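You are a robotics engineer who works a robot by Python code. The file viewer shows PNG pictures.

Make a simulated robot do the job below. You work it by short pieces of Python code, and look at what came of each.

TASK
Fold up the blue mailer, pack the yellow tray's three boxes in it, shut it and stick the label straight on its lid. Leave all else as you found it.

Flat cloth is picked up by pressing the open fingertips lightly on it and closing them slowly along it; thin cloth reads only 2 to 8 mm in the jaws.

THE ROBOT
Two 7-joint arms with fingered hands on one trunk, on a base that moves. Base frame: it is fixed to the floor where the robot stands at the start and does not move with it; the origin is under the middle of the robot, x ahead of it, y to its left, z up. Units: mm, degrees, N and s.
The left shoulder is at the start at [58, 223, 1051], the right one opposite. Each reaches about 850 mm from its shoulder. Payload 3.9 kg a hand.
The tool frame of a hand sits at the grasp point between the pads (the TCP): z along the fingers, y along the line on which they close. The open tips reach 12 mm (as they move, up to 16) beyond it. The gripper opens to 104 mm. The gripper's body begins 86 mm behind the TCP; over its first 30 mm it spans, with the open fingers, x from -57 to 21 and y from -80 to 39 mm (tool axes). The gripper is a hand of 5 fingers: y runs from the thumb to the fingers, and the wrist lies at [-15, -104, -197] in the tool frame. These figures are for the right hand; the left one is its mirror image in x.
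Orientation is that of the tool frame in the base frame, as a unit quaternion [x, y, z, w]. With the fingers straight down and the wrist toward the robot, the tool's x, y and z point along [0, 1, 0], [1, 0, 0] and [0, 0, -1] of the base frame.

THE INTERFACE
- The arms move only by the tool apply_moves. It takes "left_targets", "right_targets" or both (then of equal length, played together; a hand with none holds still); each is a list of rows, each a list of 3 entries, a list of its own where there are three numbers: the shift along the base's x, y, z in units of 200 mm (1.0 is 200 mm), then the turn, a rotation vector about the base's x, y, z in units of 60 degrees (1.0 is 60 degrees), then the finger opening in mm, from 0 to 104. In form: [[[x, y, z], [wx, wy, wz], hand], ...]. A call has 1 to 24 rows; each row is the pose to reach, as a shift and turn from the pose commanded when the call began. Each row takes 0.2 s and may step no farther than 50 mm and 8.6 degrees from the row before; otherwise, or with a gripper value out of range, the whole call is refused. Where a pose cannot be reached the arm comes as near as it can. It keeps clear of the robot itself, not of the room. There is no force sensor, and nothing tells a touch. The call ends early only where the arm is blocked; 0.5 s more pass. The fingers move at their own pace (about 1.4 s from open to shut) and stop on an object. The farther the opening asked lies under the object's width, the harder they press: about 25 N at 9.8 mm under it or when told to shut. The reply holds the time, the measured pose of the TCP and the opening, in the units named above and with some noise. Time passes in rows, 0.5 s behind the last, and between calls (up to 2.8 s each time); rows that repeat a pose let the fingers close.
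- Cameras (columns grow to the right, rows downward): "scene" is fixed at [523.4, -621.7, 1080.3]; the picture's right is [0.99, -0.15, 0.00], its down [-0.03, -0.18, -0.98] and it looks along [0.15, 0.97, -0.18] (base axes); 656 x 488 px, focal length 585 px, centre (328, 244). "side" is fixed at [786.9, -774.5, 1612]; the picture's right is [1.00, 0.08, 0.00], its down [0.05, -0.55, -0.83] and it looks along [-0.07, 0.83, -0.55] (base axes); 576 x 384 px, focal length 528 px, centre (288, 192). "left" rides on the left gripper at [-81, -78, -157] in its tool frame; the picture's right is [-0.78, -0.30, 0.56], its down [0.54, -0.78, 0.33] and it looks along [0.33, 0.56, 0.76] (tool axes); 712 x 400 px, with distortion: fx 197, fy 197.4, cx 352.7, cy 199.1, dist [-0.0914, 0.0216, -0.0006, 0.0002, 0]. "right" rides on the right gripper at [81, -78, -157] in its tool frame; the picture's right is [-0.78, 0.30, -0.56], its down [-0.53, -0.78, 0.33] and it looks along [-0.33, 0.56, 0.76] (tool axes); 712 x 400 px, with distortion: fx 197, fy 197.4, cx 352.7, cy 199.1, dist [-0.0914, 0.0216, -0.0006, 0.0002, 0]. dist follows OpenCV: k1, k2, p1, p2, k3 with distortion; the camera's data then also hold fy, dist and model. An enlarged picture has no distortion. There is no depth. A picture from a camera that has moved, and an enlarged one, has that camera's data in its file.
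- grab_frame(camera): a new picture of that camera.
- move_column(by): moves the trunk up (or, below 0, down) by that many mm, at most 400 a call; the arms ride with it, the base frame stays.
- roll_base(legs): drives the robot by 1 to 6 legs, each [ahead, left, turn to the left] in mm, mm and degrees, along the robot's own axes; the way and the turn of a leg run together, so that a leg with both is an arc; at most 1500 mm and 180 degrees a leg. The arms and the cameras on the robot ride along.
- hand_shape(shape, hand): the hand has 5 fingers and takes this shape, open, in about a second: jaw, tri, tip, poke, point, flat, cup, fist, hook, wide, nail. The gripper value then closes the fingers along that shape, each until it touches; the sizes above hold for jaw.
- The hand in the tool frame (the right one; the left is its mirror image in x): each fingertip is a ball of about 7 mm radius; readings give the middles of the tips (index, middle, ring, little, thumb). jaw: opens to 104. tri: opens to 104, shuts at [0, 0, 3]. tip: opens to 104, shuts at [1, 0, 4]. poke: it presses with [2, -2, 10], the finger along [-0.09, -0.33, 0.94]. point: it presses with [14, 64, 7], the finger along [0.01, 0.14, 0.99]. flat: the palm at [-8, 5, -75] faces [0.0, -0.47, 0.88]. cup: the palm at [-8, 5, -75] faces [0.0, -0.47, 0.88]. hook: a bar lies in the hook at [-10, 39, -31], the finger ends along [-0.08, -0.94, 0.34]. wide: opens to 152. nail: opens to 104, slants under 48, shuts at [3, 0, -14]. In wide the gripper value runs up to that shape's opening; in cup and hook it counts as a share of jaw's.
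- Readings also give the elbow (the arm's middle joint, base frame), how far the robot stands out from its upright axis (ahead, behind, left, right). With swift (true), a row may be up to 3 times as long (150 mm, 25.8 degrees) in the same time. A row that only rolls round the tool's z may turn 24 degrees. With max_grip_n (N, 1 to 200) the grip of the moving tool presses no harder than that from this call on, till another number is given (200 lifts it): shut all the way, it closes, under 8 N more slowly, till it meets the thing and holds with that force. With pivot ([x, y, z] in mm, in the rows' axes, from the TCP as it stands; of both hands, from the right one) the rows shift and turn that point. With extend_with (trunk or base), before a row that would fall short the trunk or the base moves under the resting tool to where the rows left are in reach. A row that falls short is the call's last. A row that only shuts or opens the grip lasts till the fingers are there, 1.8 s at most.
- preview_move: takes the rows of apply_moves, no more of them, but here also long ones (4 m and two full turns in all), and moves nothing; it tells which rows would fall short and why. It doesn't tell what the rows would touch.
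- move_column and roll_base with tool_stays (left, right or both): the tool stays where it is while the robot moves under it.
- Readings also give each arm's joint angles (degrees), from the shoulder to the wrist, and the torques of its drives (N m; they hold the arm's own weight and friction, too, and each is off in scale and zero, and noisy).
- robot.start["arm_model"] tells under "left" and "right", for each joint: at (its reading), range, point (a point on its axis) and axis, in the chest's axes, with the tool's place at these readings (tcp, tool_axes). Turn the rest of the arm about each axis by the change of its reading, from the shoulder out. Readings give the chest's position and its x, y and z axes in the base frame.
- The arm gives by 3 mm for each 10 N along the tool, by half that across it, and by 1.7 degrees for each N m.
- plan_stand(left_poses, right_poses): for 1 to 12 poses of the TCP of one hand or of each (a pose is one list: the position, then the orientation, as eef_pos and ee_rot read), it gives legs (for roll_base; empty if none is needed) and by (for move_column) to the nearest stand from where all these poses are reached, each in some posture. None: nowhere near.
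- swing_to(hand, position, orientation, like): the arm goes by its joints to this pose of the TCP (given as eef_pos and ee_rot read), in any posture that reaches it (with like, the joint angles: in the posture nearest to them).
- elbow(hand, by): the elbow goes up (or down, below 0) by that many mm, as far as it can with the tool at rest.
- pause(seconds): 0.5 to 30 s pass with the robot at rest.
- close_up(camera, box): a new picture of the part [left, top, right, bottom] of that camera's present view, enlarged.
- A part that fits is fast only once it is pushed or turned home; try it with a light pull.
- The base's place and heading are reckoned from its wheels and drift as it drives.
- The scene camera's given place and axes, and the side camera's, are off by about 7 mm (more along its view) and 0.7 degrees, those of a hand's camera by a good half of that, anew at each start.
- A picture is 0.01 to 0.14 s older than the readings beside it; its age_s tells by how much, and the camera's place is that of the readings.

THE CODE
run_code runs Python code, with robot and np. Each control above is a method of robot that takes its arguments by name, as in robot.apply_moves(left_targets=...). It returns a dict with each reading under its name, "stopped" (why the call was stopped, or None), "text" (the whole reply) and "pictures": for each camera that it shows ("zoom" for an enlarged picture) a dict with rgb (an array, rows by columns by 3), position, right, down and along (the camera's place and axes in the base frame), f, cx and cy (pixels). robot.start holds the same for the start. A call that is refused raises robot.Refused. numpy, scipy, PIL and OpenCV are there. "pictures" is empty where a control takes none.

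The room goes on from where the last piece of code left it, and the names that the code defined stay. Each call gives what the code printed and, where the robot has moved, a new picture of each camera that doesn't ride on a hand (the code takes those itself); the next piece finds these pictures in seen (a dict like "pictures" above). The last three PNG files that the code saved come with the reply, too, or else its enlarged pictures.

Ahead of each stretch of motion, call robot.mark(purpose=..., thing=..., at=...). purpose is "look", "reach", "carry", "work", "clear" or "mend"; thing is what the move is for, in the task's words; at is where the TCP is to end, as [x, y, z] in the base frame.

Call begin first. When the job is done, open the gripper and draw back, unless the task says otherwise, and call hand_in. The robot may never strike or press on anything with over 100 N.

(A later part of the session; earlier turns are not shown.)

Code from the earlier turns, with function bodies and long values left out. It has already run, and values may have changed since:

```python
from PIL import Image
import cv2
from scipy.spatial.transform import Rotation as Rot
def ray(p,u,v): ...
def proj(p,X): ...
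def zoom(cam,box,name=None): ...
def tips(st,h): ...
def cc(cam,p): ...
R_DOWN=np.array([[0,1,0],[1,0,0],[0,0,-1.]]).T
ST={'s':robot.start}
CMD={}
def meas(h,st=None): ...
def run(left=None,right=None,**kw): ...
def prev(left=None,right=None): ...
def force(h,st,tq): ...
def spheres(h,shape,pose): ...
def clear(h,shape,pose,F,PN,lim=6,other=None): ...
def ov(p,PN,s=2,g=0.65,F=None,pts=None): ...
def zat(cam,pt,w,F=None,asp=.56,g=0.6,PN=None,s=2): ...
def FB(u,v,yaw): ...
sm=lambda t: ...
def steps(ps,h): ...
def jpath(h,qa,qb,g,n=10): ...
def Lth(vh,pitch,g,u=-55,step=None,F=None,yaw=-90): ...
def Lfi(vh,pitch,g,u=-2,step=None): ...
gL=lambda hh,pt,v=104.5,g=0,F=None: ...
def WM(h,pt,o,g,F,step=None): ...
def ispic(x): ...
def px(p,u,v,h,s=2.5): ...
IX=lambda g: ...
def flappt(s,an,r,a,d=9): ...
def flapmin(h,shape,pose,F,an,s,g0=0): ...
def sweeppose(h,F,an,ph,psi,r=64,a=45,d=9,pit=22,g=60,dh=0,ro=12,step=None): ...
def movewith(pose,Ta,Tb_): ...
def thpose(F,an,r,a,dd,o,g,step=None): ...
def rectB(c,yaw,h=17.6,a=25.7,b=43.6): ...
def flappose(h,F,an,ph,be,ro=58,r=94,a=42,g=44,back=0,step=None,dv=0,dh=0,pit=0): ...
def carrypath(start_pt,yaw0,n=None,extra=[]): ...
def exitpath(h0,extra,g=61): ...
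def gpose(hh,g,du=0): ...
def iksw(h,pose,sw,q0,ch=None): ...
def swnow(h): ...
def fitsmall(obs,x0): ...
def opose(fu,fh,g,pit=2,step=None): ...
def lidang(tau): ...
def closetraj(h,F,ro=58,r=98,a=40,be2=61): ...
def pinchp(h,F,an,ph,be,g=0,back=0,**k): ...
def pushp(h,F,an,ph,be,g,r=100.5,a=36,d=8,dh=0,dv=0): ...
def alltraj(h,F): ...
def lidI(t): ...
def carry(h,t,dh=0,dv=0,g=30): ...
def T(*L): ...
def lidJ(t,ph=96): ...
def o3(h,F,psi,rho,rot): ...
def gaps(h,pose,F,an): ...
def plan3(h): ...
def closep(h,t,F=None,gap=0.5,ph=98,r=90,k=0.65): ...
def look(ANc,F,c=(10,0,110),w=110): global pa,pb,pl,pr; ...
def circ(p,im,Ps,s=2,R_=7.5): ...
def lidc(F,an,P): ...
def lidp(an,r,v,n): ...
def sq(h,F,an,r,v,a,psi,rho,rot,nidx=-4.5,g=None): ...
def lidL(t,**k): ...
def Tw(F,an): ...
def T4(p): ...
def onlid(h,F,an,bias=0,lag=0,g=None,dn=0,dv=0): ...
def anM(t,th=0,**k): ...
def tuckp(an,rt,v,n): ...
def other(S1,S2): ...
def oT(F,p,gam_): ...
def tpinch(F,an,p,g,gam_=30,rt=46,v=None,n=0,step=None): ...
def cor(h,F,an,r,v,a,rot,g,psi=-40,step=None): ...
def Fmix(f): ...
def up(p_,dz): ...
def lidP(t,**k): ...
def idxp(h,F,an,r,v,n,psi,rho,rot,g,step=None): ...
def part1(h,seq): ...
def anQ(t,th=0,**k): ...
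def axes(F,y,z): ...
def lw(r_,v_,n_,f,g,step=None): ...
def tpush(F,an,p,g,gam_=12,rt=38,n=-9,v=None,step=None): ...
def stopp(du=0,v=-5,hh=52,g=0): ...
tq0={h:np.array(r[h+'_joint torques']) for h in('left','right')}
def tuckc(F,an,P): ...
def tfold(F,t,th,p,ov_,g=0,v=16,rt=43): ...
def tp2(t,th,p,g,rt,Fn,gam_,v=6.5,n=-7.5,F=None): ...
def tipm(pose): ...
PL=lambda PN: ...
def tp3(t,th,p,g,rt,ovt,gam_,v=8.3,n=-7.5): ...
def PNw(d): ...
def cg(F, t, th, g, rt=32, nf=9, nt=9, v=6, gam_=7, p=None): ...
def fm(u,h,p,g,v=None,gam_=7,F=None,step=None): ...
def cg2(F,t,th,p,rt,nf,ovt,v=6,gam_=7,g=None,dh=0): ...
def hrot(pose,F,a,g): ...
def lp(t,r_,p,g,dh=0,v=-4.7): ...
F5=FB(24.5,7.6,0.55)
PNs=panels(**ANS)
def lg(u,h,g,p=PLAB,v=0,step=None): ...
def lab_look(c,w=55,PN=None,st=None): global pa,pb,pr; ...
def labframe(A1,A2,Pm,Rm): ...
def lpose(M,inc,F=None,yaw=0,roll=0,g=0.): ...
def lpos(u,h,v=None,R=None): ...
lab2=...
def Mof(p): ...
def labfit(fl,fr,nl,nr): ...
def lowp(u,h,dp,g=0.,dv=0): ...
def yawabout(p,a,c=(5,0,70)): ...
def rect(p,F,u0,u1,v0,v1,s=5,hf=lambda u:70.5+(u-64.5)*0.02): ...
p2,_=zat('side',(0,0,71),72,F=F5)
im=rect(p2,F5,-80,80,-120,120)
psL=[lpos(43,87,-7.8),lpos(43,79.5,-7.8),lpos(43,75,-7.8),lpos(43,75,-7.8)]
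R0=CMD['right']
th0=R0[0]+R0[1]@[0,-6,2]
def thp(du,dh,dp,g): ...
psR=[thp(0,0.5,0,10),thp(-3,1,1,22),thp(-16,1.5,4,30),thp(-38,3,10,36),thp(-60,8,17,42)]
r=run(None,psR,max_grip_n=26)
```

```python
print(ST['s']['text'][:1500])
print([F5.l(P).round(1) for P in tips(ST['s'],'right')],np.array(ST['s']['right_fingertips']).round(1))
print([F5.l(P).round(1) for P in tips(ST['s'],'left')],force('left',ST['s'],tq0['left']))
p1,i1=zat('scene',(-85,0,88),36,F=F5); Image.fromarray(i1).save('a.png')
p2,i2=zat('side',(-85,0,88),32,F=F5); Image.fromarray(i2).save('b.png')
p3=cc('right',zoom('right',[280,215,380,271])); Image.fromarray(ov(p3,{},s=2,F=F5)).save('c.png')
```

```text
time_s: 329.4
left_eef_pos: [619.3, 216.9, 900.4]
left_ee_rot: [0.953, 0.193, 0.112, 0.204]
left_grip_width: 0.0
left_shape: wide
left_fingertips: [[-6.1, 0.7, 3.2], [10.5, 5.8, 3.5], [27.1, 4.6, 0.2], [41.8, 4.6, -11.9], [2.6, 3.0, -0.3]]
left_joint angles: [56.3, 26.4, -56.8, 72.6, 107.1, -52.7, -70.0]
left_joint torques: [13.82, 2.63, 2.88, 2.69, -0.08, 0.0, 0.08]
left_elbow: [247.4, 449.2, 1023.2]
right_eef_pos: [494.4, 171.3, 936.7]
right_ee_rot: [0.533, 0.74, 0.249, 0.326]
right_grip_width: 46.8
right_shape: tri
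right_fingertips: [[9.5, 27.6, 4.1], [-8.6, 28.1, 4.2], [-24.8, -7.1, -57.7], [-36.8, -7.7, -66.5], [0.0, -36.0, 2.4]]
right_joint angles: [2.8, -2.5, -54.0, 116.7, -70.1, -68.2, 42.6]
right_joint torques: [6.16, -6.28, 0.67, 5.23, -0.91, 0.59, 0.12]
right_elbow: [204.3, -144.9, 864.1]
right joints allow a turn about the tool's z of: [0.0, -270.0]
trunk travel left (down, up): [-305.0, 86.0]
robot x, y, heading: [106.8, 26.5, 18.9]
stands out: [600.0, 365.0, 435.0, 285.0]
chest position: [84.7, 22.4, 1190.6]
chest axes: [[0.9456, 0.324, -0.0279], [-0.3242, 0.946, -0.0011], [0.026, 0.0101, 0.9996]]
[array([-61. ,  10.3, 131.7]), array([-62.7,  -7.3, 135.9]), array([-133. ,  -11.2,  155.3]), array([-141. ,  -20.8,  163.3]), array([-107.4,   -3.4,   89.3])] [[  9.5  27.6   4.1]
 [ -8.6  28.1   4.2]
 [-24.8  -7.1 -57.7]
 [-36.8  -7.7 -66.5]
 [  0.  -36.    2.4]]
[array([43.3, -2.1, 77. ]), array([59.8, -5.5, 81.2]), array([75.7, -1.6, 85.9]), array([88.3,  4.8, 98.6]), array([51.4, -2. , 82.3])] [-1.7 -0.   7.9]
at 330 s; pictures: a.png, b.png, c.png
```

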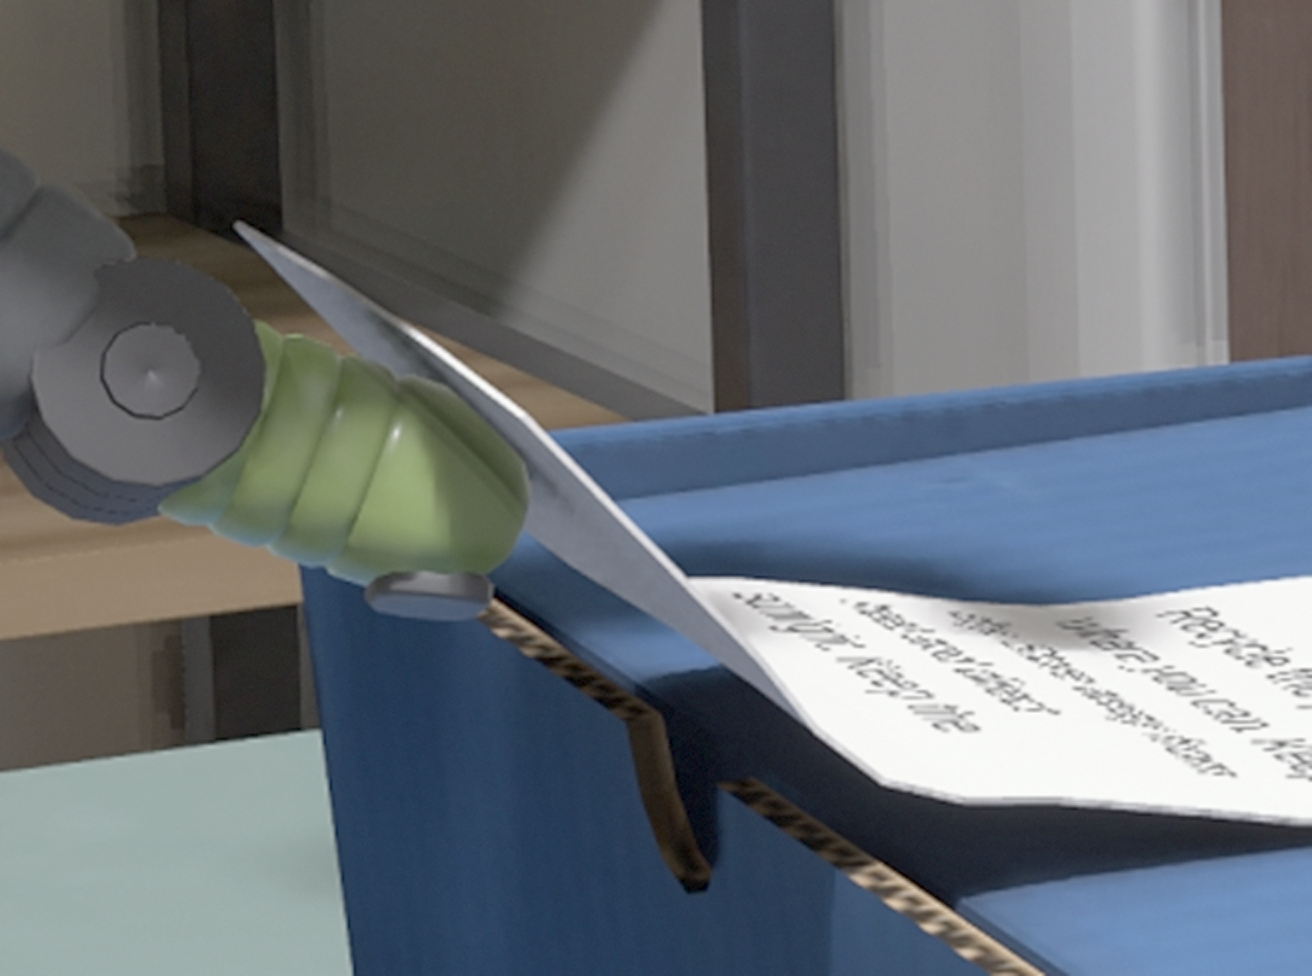

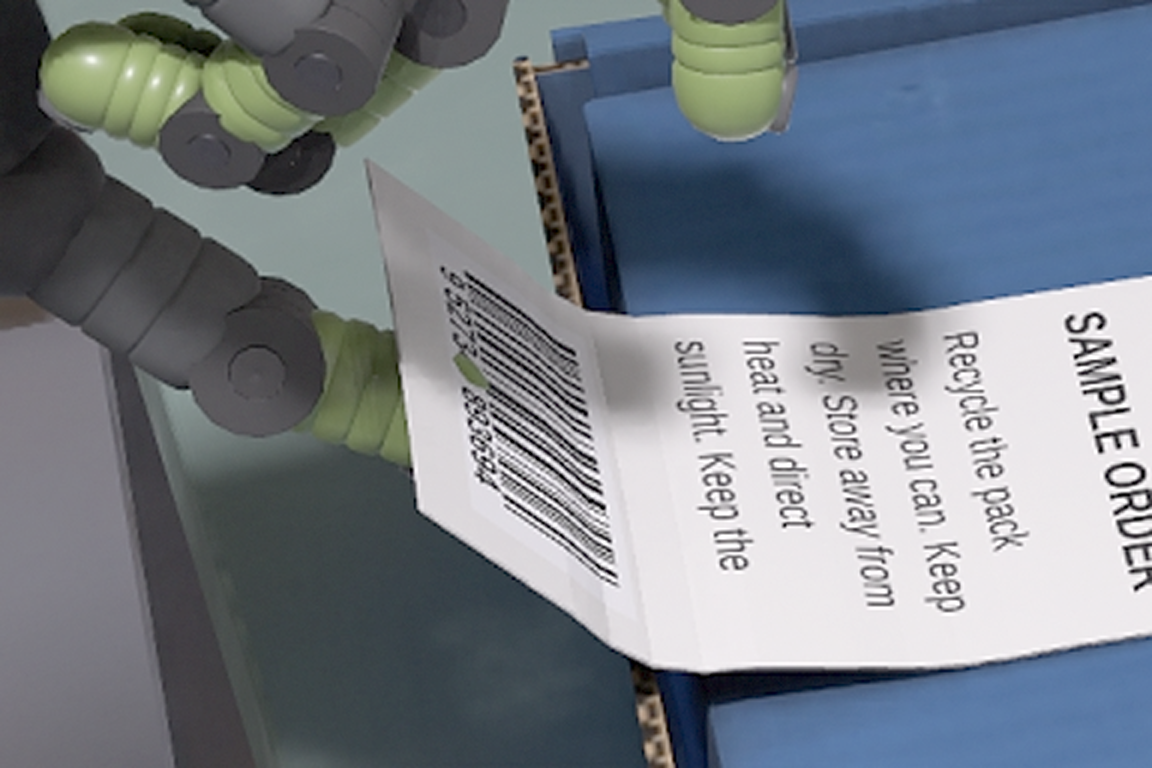

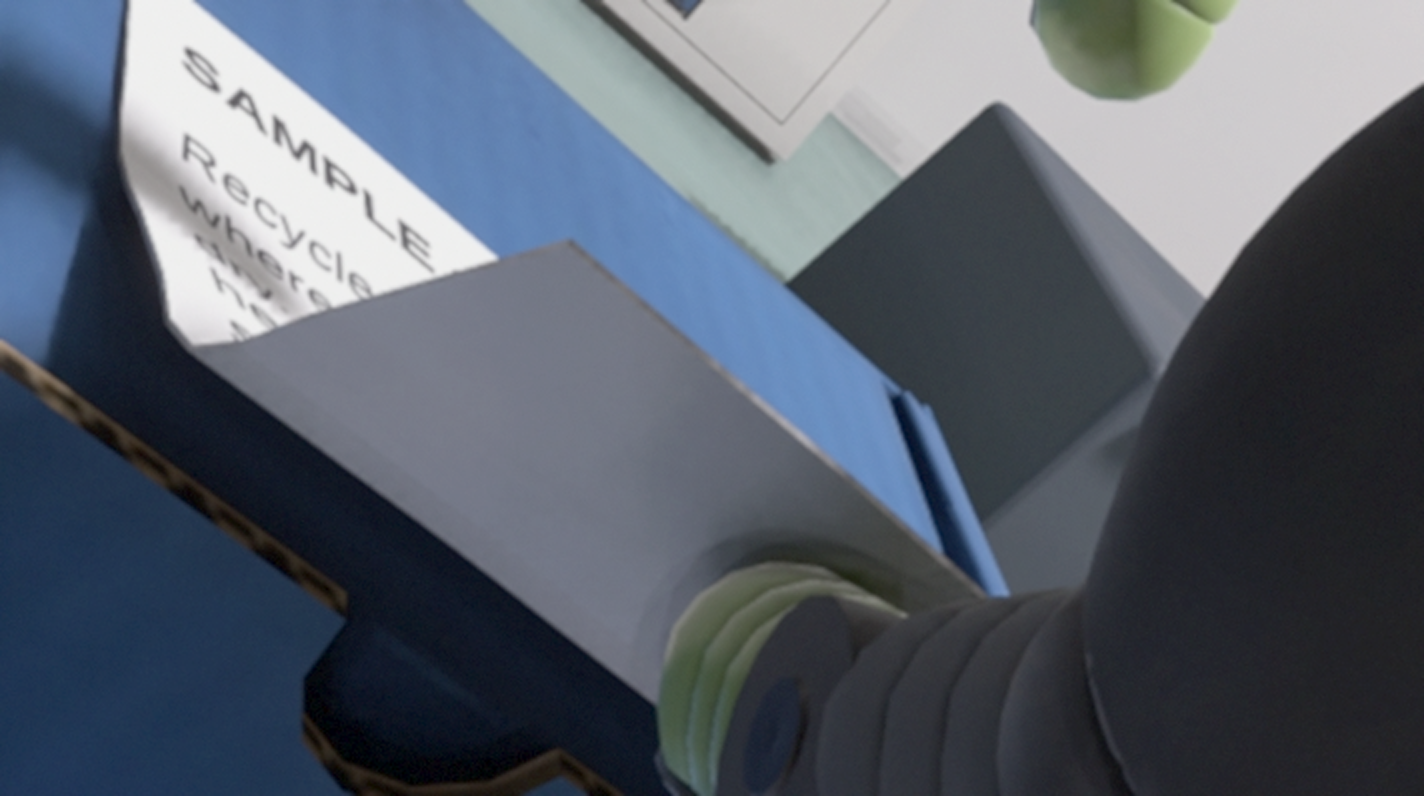

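```python
def rectshow(F,name='a.png',w=80,cam='side'):
    p2,_=zat(cam,(-10,0,71),w,F=F)
    im=rect(p2,F,-130,80,-120,120)
    for u in(-59,55.5,-67.5,64): cv2.line(im,(0,int((80-u)*5)),(1200,int((80-u)*5)),(255,0,0),1)
    for v in(-39.7,36.7,-99,96): cv2.line(im,(int((120-v)*5),0),(int((120-v)*5),1050),(255,0,0),1)
    Image.fromarray(im).save(name); return p2
F6_=FB(15,7.2,0.2)
p2=rectshow(F6_)
```

```text
at 330 s; pictures: a.png
```

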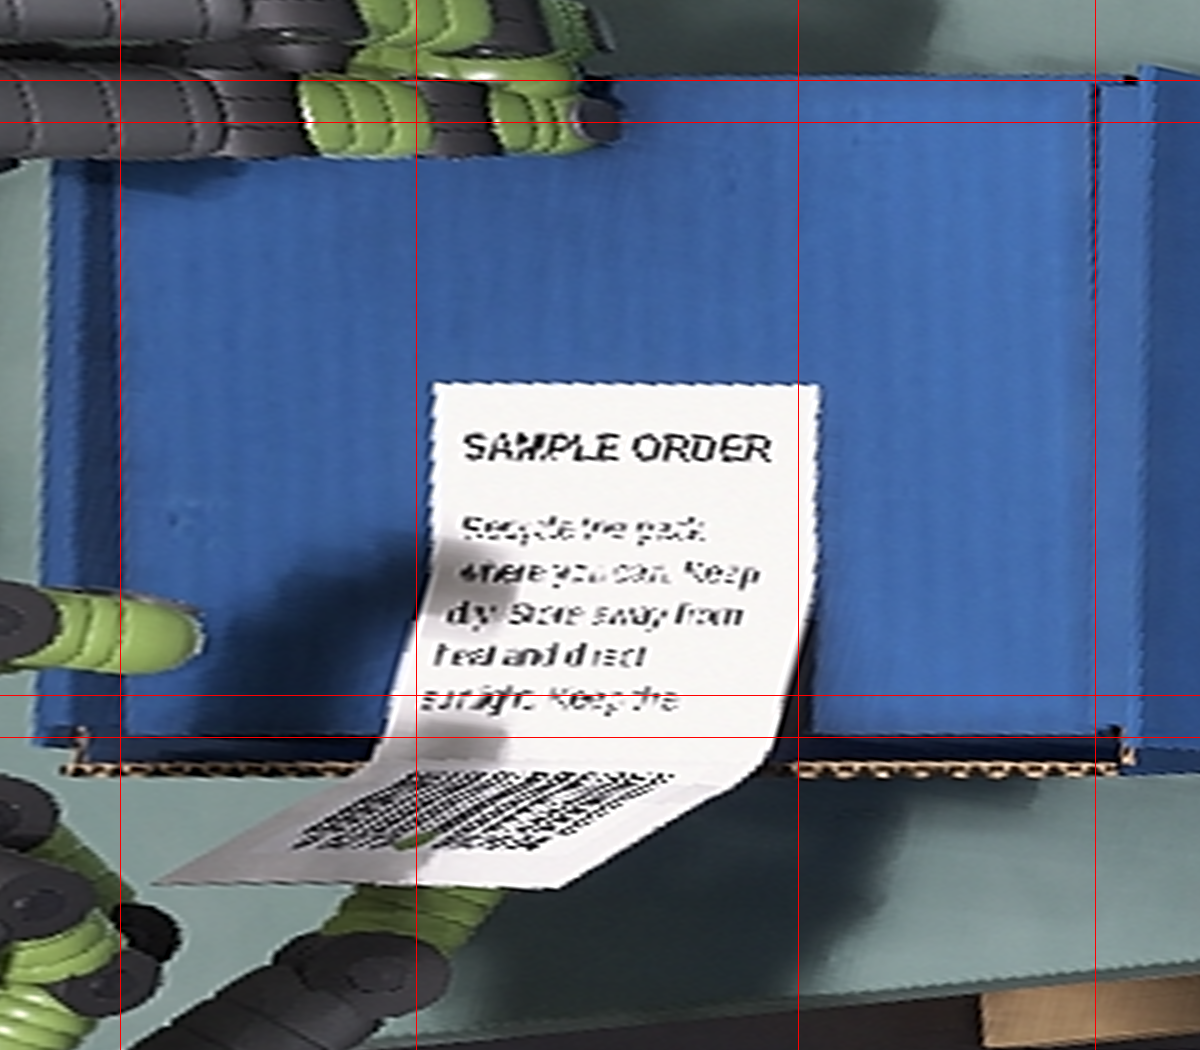

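```python
Pm,Rm=meas('right'); cand=[Pm+Rm@[0,y,2.4] for y in(-28.5,-36)]
p1,_=zat('scene',(-85,0,88),36,F=F5); Image.fromarray(ov(p1,{},s=2,F=F5,pts=cand)).save('a.png')
R0=CMD['right']; thc=R0[0]+R0[1]@[0,-28.5,2.4]; print(F6_.l(thc),F6_.l(cand[0]))
def th2(du,dv,dh,g,dp=0,yaw=0.4):
    Rw=Rot.from_euler('z',yaw,degrees=True).as_matrix()@F6_.R@Rot.from_euler('y',dp,degrees=True).as_matrix()@F6_.R.T@R0[1]
    return (thc+F6_.R@[du,dv,dh]-Rw@[0,-g/2-7.5,2.4],Rw,float(g))
L0=CMD['left']; print(Rot.from_matrix(F6_.R.T@L0[1]@R_DOWN.T).as_euler('ZXY',degrees=True))
ixL=np.array([-6.1,0.7,3.2])
def lp2(u,v,h,rot=0):
    Rw=F6_.R@Rot.from_euler('y',rot,degrees=True).as_matrix()@F6_.R.T@L0[1]
    return (F6_.w((u,v,h))-Rw@ixL,Rw,0.)
print(F6_.l(L0[0]+L0[1]@ixL))
TL=np.array(ST['s']['left_fingertips'])
for g in(16,24):
  for u in(0,8):
    pR=th2(50.6,3.3,-10,g); pL=lp2(u,-1.5,77,13)
    S=spheres('right','jaw',pR); S={k:v for k,v in S.items() if k not in('ring','little')}
    print(g,u,other(S,spheres('left','wide',pL)),[F6_.l(pL[0]+pL[1]@t).round(0) for t in TL])
prev([lp2(8,-1.5,70,13)],[th2(50.6,3.3,-10,16)])
```

```text
[-92.6  -3.3  96.2] [-92.7  -3.1  94.7]
[-84.9   7.8 -25.3]
[52.3 -1.1 72.5]
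16 0 9 [array([-0., -2., 77.]), array([17., -5., 77.]), array([34., -1., 78.]), array([49.,  5., 88.]), array([ 9., -1., 80.])]
16 8 16 [array([ 8., -1., 77.]), array([25., -5., 77.]), array([42., -1., 78.]), array([57.,  5., 88.]), array([17., -1., 80.])]
24 0 3 [array([-0., -2., 77.]), array([17., -5., 77.]), array([34., -1., 78.]), array([49.,  5., 88.]), array([ 9., -1., 80.])]
24 8 11 [array([ 8., -1., 77.]), array([25., -5., 77.]), array([42., -1., 78.]), array([57.,  5., 88.]), array([17., -1., 80.])]
rows 1 every row is in reach
left fingertips at the last pose, as now bent (base frame): [[574.0, 198.0, 890.0], [591.0, 202.0, 889.0], [604.0, 211.0, 891.0], [618.0, 222.0, 901.0], [582.0, 202.0, 893.0]]
right fingertips at the last pose, as now bent (base frame): [[551.0, 204.0, 933.0], [555.0, 187.0, 937.0], [492.0, 159.0, 955.0], [490.0, 147.0, 961.0], [516.0, 177.0, 894.0]]
at 330 s; pictures: scene, side, a.png
```

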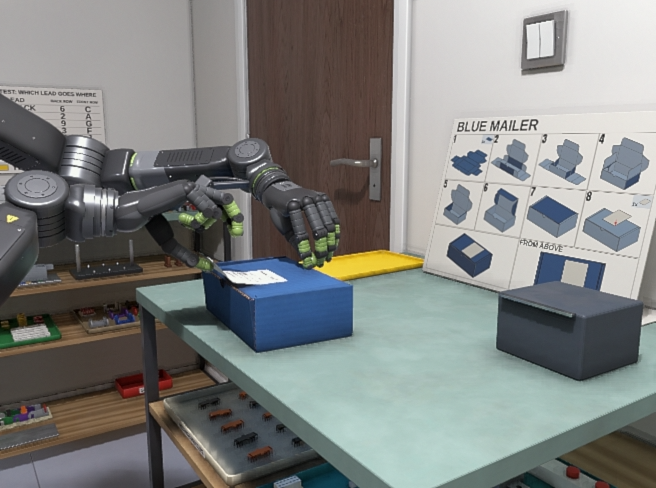

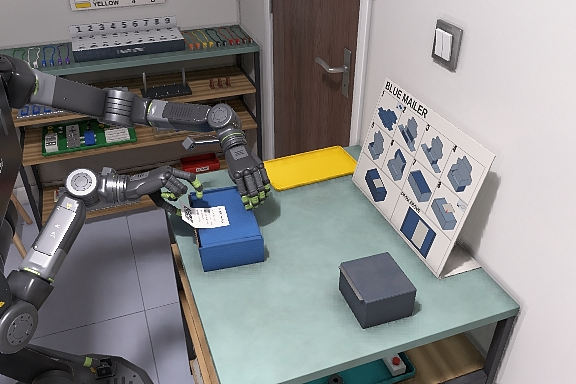

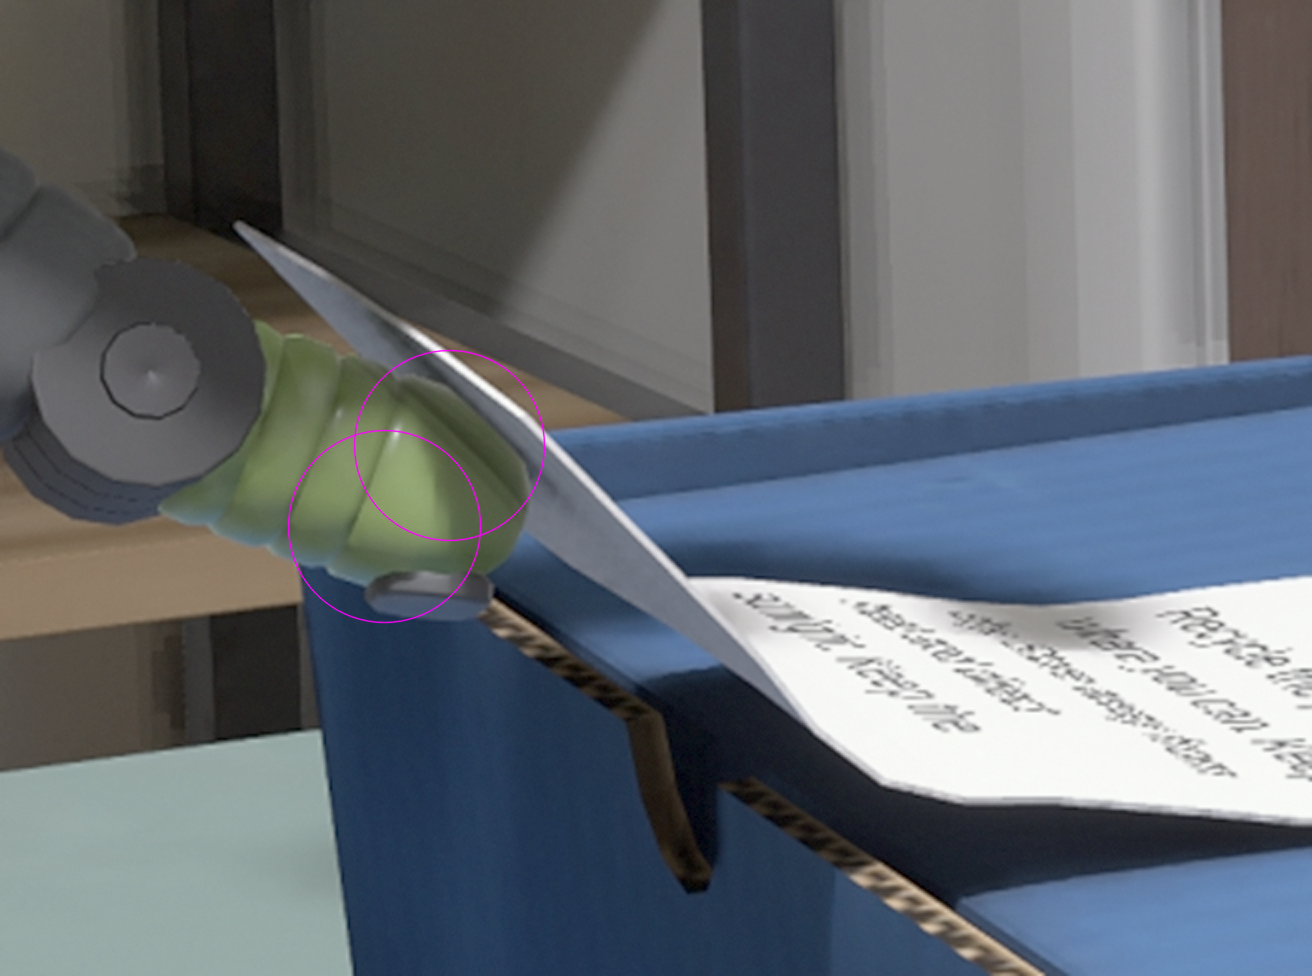

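```python
def onv(p,x,y,F,v):
    o,d_=ray(p,x,y); o=F.l(o); d_=F.R.T@d_; return o+d_*(v-o[1])/d_[1]
k=onv(p1,915/2,800/2,F6_,-43.4); n_=onv(p1,525/2,415/2,F6_,-43.4); print('hinge',k,'near',n_,'tilt',np.degrees(np.arctan2(n_[2]-k[2],k[0]-n_[0])),np.linalg.norm(k-n_))
psL=[lp2(52.5,-1.2,84,2),lp2(51,-1.5,96,7),lp2(44,-1.5,100,12),lp2(34,-1.5,100,13),lp2(26,-1.5,99,13)]
psR=[th2(0,0,0,42,yaw=0),th2(8,0.5,0,36,yaw=0.1),th2(23,1.5,-1,28,yaw=0.2),th2(38,2.5,-4,21,yaw=0.3),th2(47,3.2,-8,17),th2(49.6,3.4,-10,17)]
print([clear('right','jaw',p,F6_,PNs,lim=5) for p in psR])
```

```text
hinge [-71.4 -43.4  74.5] near [-98.7 -43.4 105. ] tilt 48.26626668051006 40.99832289566736
[[], [], [], [], [], []]
at 330 s; pictures: none, as the robot has not moved
```

```python
psR=[th2(0,0,0,42,yaw=0),th2(8,0.5,0,36,yaw=0.1),th2(23,1.5,-1,28,yaw=0.2),th2(38,2.5,-3.5,21,yaw=0.3),th2(47,3.2,-6.5,17),th2(49.6,3.4,-8,17)]
robot.mark(purpose='mend',thing='the label',at=psR[-1][0].round(0).tolist())
r=run(psL,psR,max_grip_n=26)
print([F6_.l(P).round(1) for P in tips(r,'left')]); print([F6_.l(P).round(1) for P in tips(r,'right')],np.array(r['right_fingertips']).round(1)[[0,1,4]])
p1,i1=zat('scene',(-10,0,80),62,F=F6_); Image.fromarray(i1).save('b.png')
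p2=rectshow(F6_)
p3=cc('left',zoom('left',[280,110,600,290])); Image.fromarray(ov(p3,{},s=2,F=F6_)).save('c.png')
```

```text
rows 6
left tcp [ 48.4   8.4 102.2] err [1.3 0.1 1.1] rot [-0.3 -0.3  0.3] grip 0.0 q [60, 27, -59, 74, 111, -58, -58] elb [-192.  357.  220.]
right tcp [-19.1   7.  100.6] err [-0.6 -2.1 -0.6] rot [-0.  -0.4  0. ] grip 17.8 q [10, -1, -53, 110, -65, -68, 47] elb [-397. -203.   48.]
[array([ 28.2,   1.1, 100.4]), array([ 45.9,  -4. , 100.6]), array([ 60.8,  -0.7, 101.6]), array([ 75.9,   5.8, 111.3]), array([ 37.6,  -2.3, 105. ])]
[array([-21.1,   8.4, 107.3]), array([-24.6,  -7.7, 110.8]), array([-83.8, -11.4, 141.9]), array([-90.4, -21.2, 148.5]), array([-40. ,   0.1,  93.4])] [[ 8.1 14.5  2.8]
 [-8.6 13.2  1.7]
 [ 1.1 -9.3  0.5]]
at 332 s; pictures: scene, side, b.png, a.png, c.png
```

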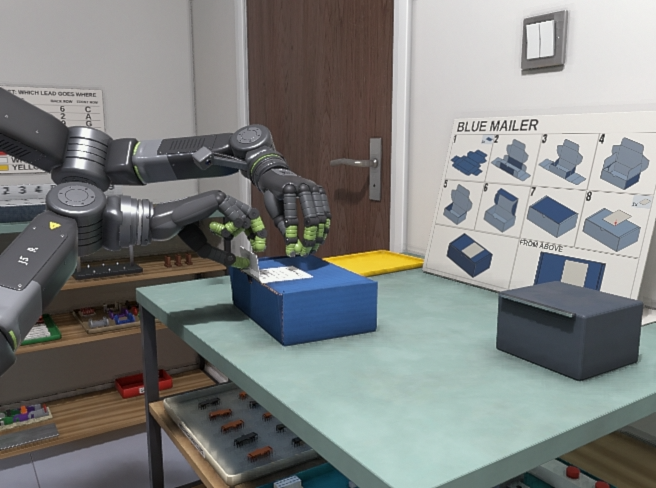

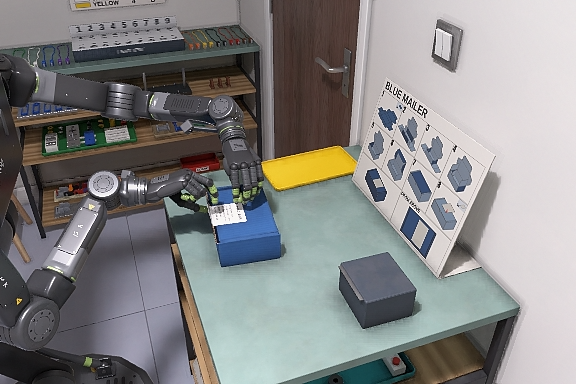

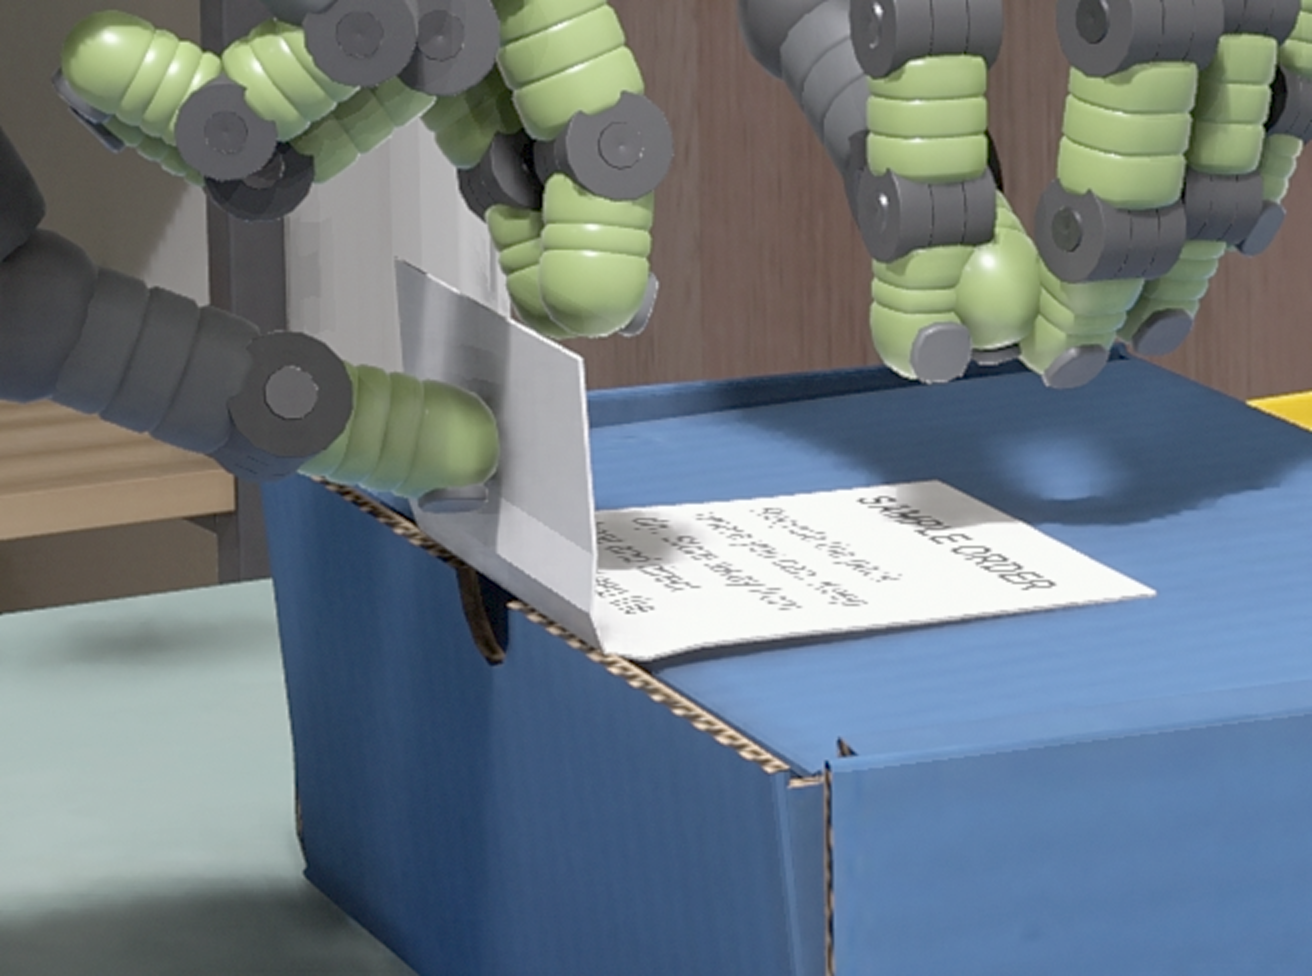

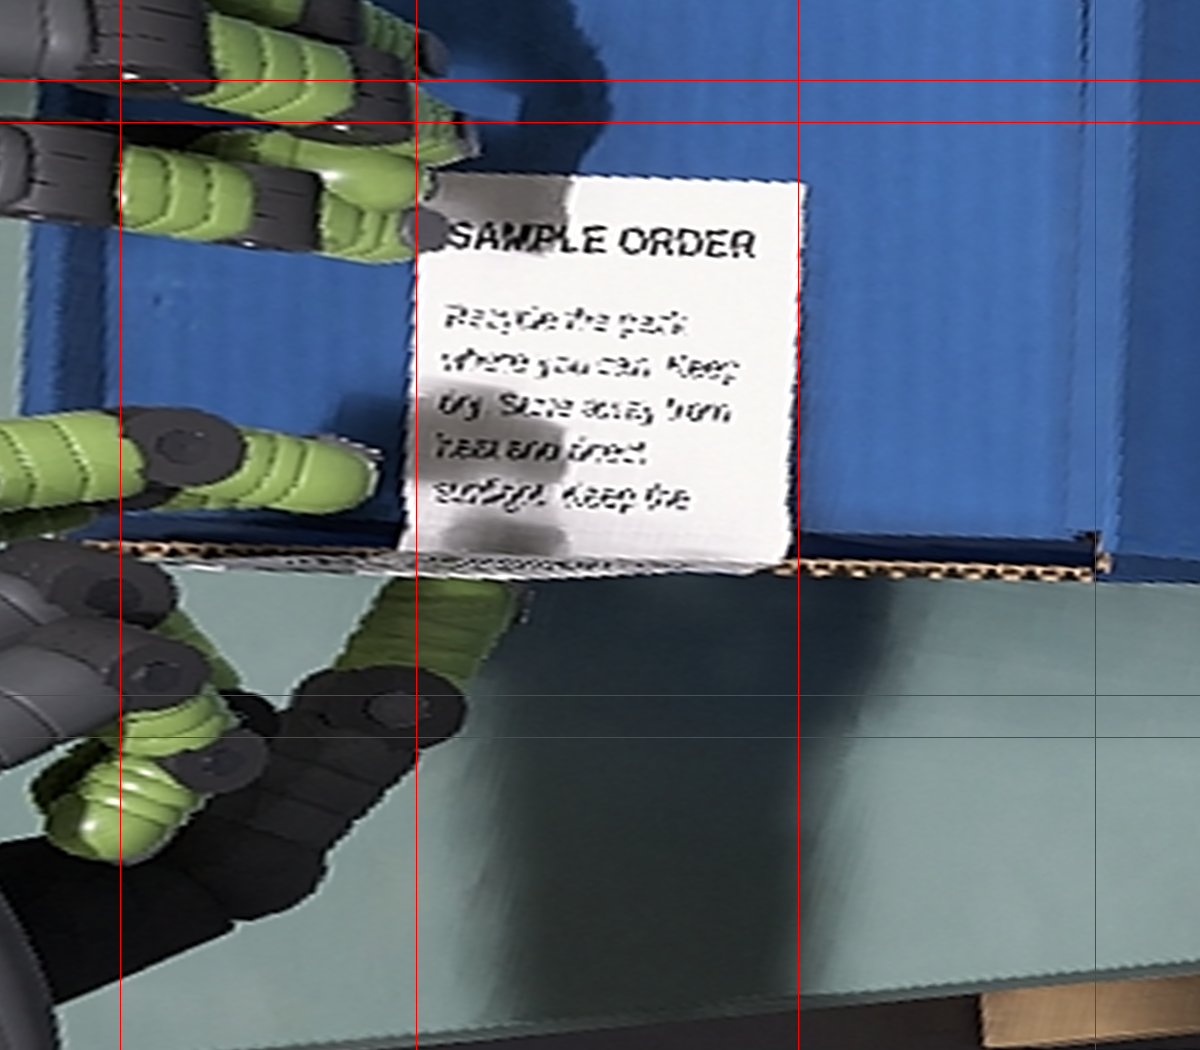

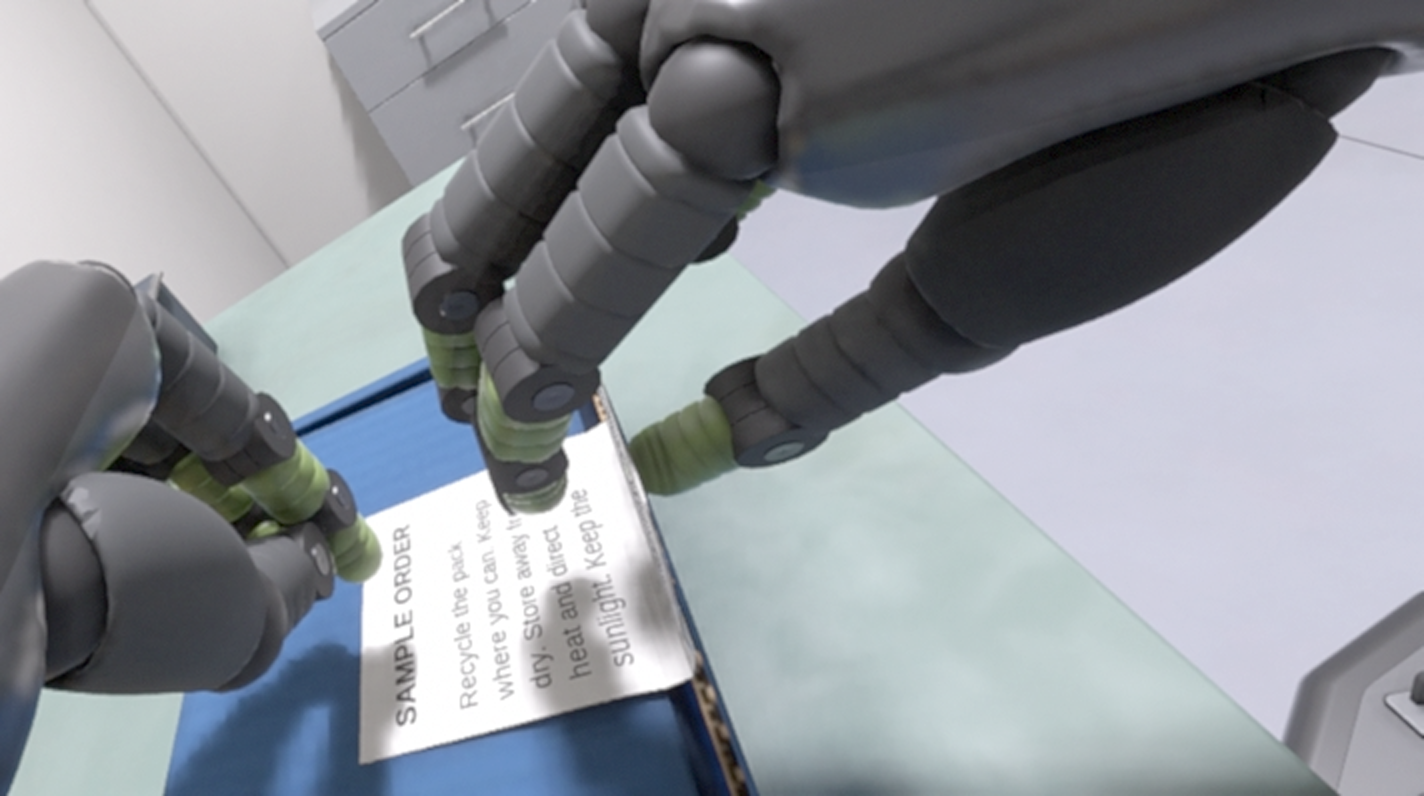

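```python
F7=FB(56.7,10.6,-0.8)
p2=rectshow(F7,w=85)
p1,_=zat('scene',(-60,0,85),40,F=F7); Pm,Rm=meas('right')
cand=[Pm+Rm@t for t in([0,-16,2.4],[8.5,15,3],[-8.6,15,3])]
Image.fromarray(ov(p1,{},s=2,F=F7,pts=cand)).save('b.png'); print([F7.l(c).round(1) for c in cand])
p3,i3=zat('side',(-55,0,85),36,F=F7); Image.fromarray(ov(p3,{},s=2,F=F7,pts=cand)).save('c.png')
```

```text
[array([-85.1,  -6.7,  87.6]), array([-62.4,   4.4, 107.5]), array([-63.9, -12.2, 111.2])]
at 332 s; pictures: a.png, b.png, c.png
```

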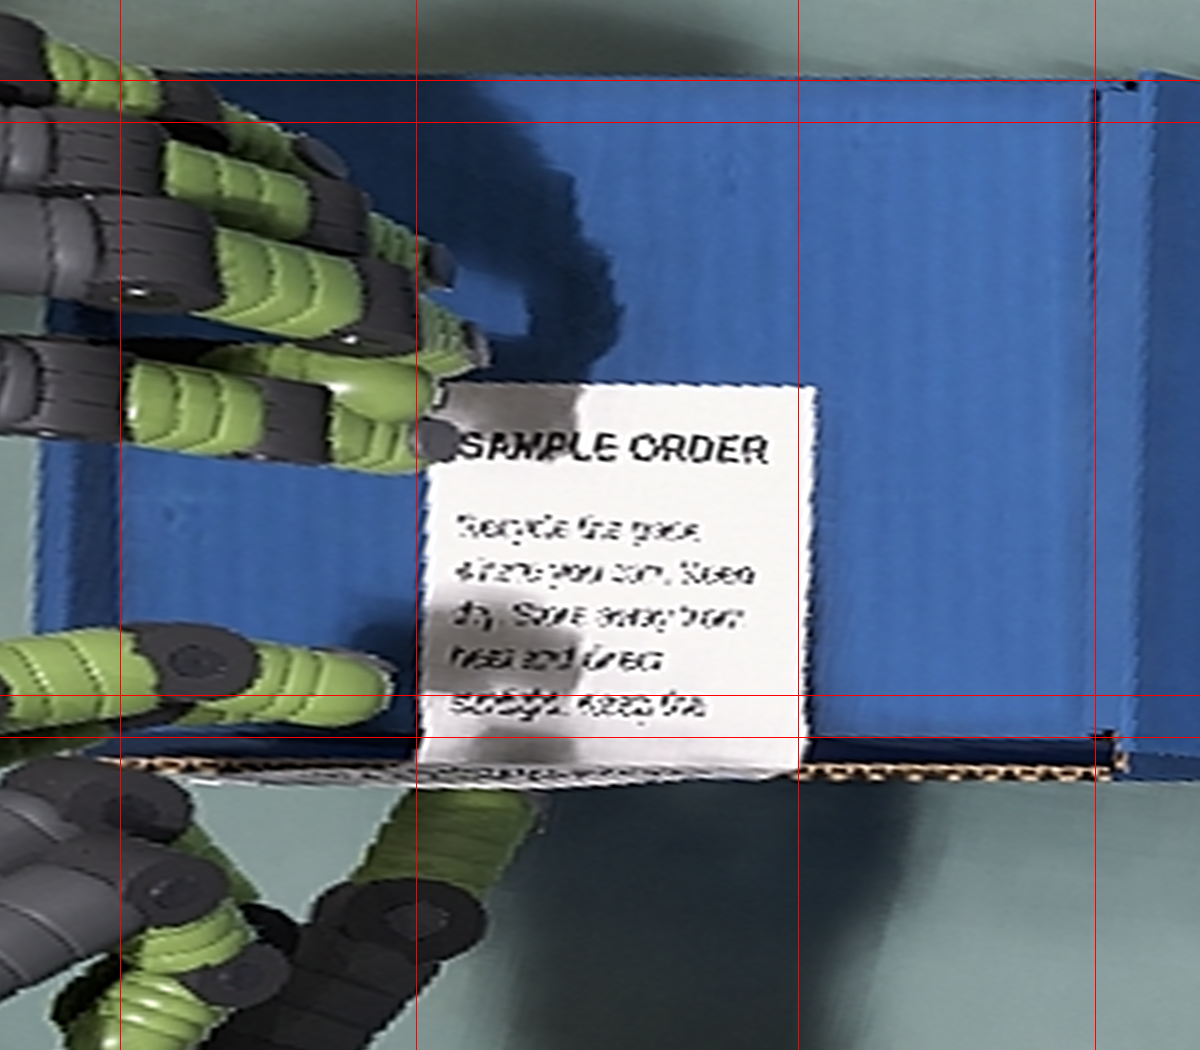

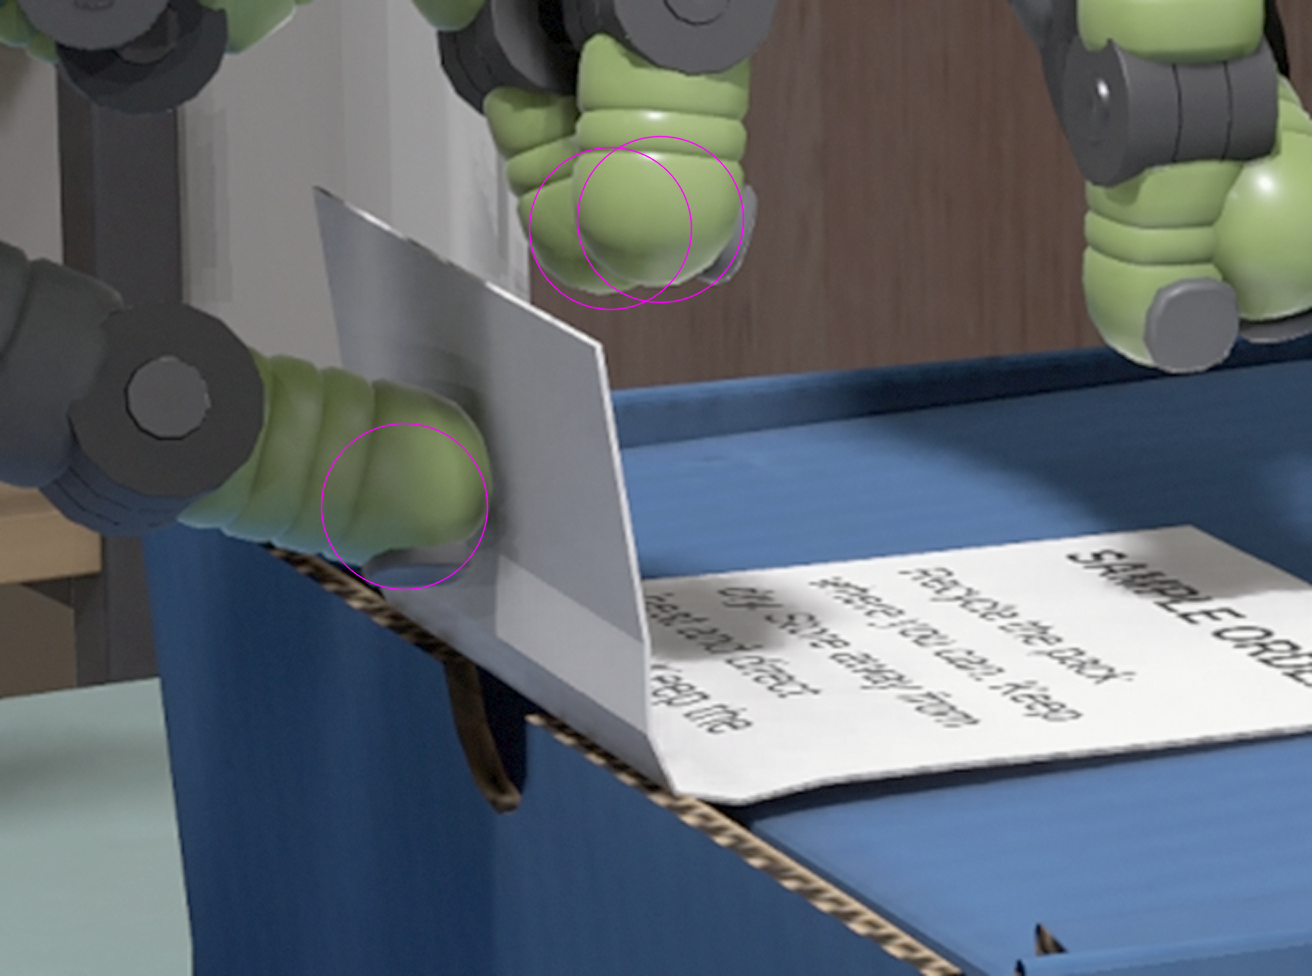

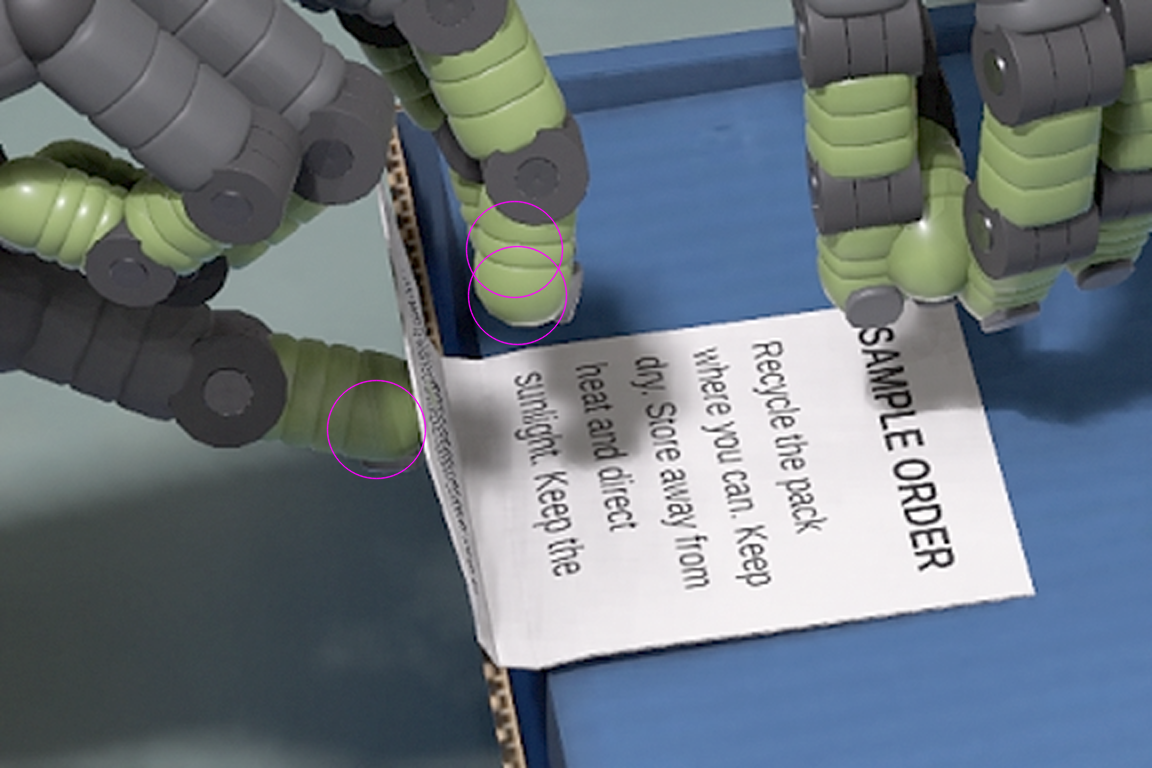

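```python
F7=FB(56.9,11.2,-1.2)
RLp=CMD['left'][1].copy()
def lp3(u,v,h,F=None): return ((F or F7).w((u,v,h))-RLp@ixL,RLp,0.)
psL=[lp3(-12,22,101),lp3(-8,50,97),lp3(-5,64,86),lp3(-5,66,77),lp3(-5,66,71)]
R0=CMD['right']; thc=R0[0]+R0[1]@[0,-16,2.4]
def th3(du,dh,g,dp=0,dv=0):
    Rw=F7.R@Rot.from_euler('y',dp,degrees=True).as_matrix()@F7.R.T@R0[1]
    return (thc+F7.R@[du,dv,dh]-Rw@[0,-g/2-7.5,2.4],Rw,float(g))
psR=[th3(0,0,17)]*4+[th3(-4,0.7,17),th3(-8,1,17)]
print([other(spheres('right','jaw',a),spheres('left','wide',b)) for a,b in zip(psR,psL)],F7.l(thc))
robot.mark(purpose='mend',thing='the label',at=psR[-1][0].round(0).tolist())
r=run(psL,psR)
print([F7.l(P).round(1) for P in tips(r,'left')],force('left',r,tq0['left'])); print([F7.l(P).round(1) for P in tips(r,'right')],np.array(r['right_fingertips']).round(1)[[0,1,4]])
def lab3(c=(-60,0,85),w=44):
    global p1,p2,p3
    TP=tips(ST['s'],'right')[[0,1,4]]
    p2=rectshow(F7,w=85)
    p1,_=zat('scene',c,w,F=F7); Image.fromarray(ov(p1,{},s=2,F=F7,pts=TP)).save('b.png')
    p3,_=zat('side',c,int(w*.95),F=F7); Image.fromarray(ov(p3,{},s=2,F=F7,pts=TP)).save('c.png')
lab3()
```

```text
[35, 46, 57, 58, 62] [-84.8  -5.8  88.2]
rows 6
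left tcp [60.2 79.8 79.2] err [ 0.8 -0.   6.1] rot [-0.7 -0.8  0.4] grip 0.0 q [58, 32, -56, 67, 116, -65, -69] elb [-207.  379.  218.]
right tcp [-27.5   9.4 100.5] err [-1.1  0.1 -1.7] rot [ 0.  -0.5  0.1] grip 16.8 q [9, -1, -53, 111, -66, -68, 47] elb [-406. -202.   49.]
[array([-5.8, 69.2, 78. ]), array([13.8, 64.9, 77.1]), array([29.3, 67.6, 78.9]), array([44.1, 74.5, 88.7]), array([ 4.2, 64. , 83.5])] [-0.8 -3.2  9.5]
[array([-70.3,   6.3, 106.3]), array([-71.5, -11.3, 110.2]), array([-129.5,  -16.9,  137.6]), array([-137.3,  -28. ,  144.1]), array([-93.2,  -5.6,  86.6])] [[  9.4  14.9   4.2]
 [ -8.6  15.1   4.4]
 [  0.3 -16.3   3.3]]
at 334 s; pictures: scene, side, a.png, b.png, c.png
```

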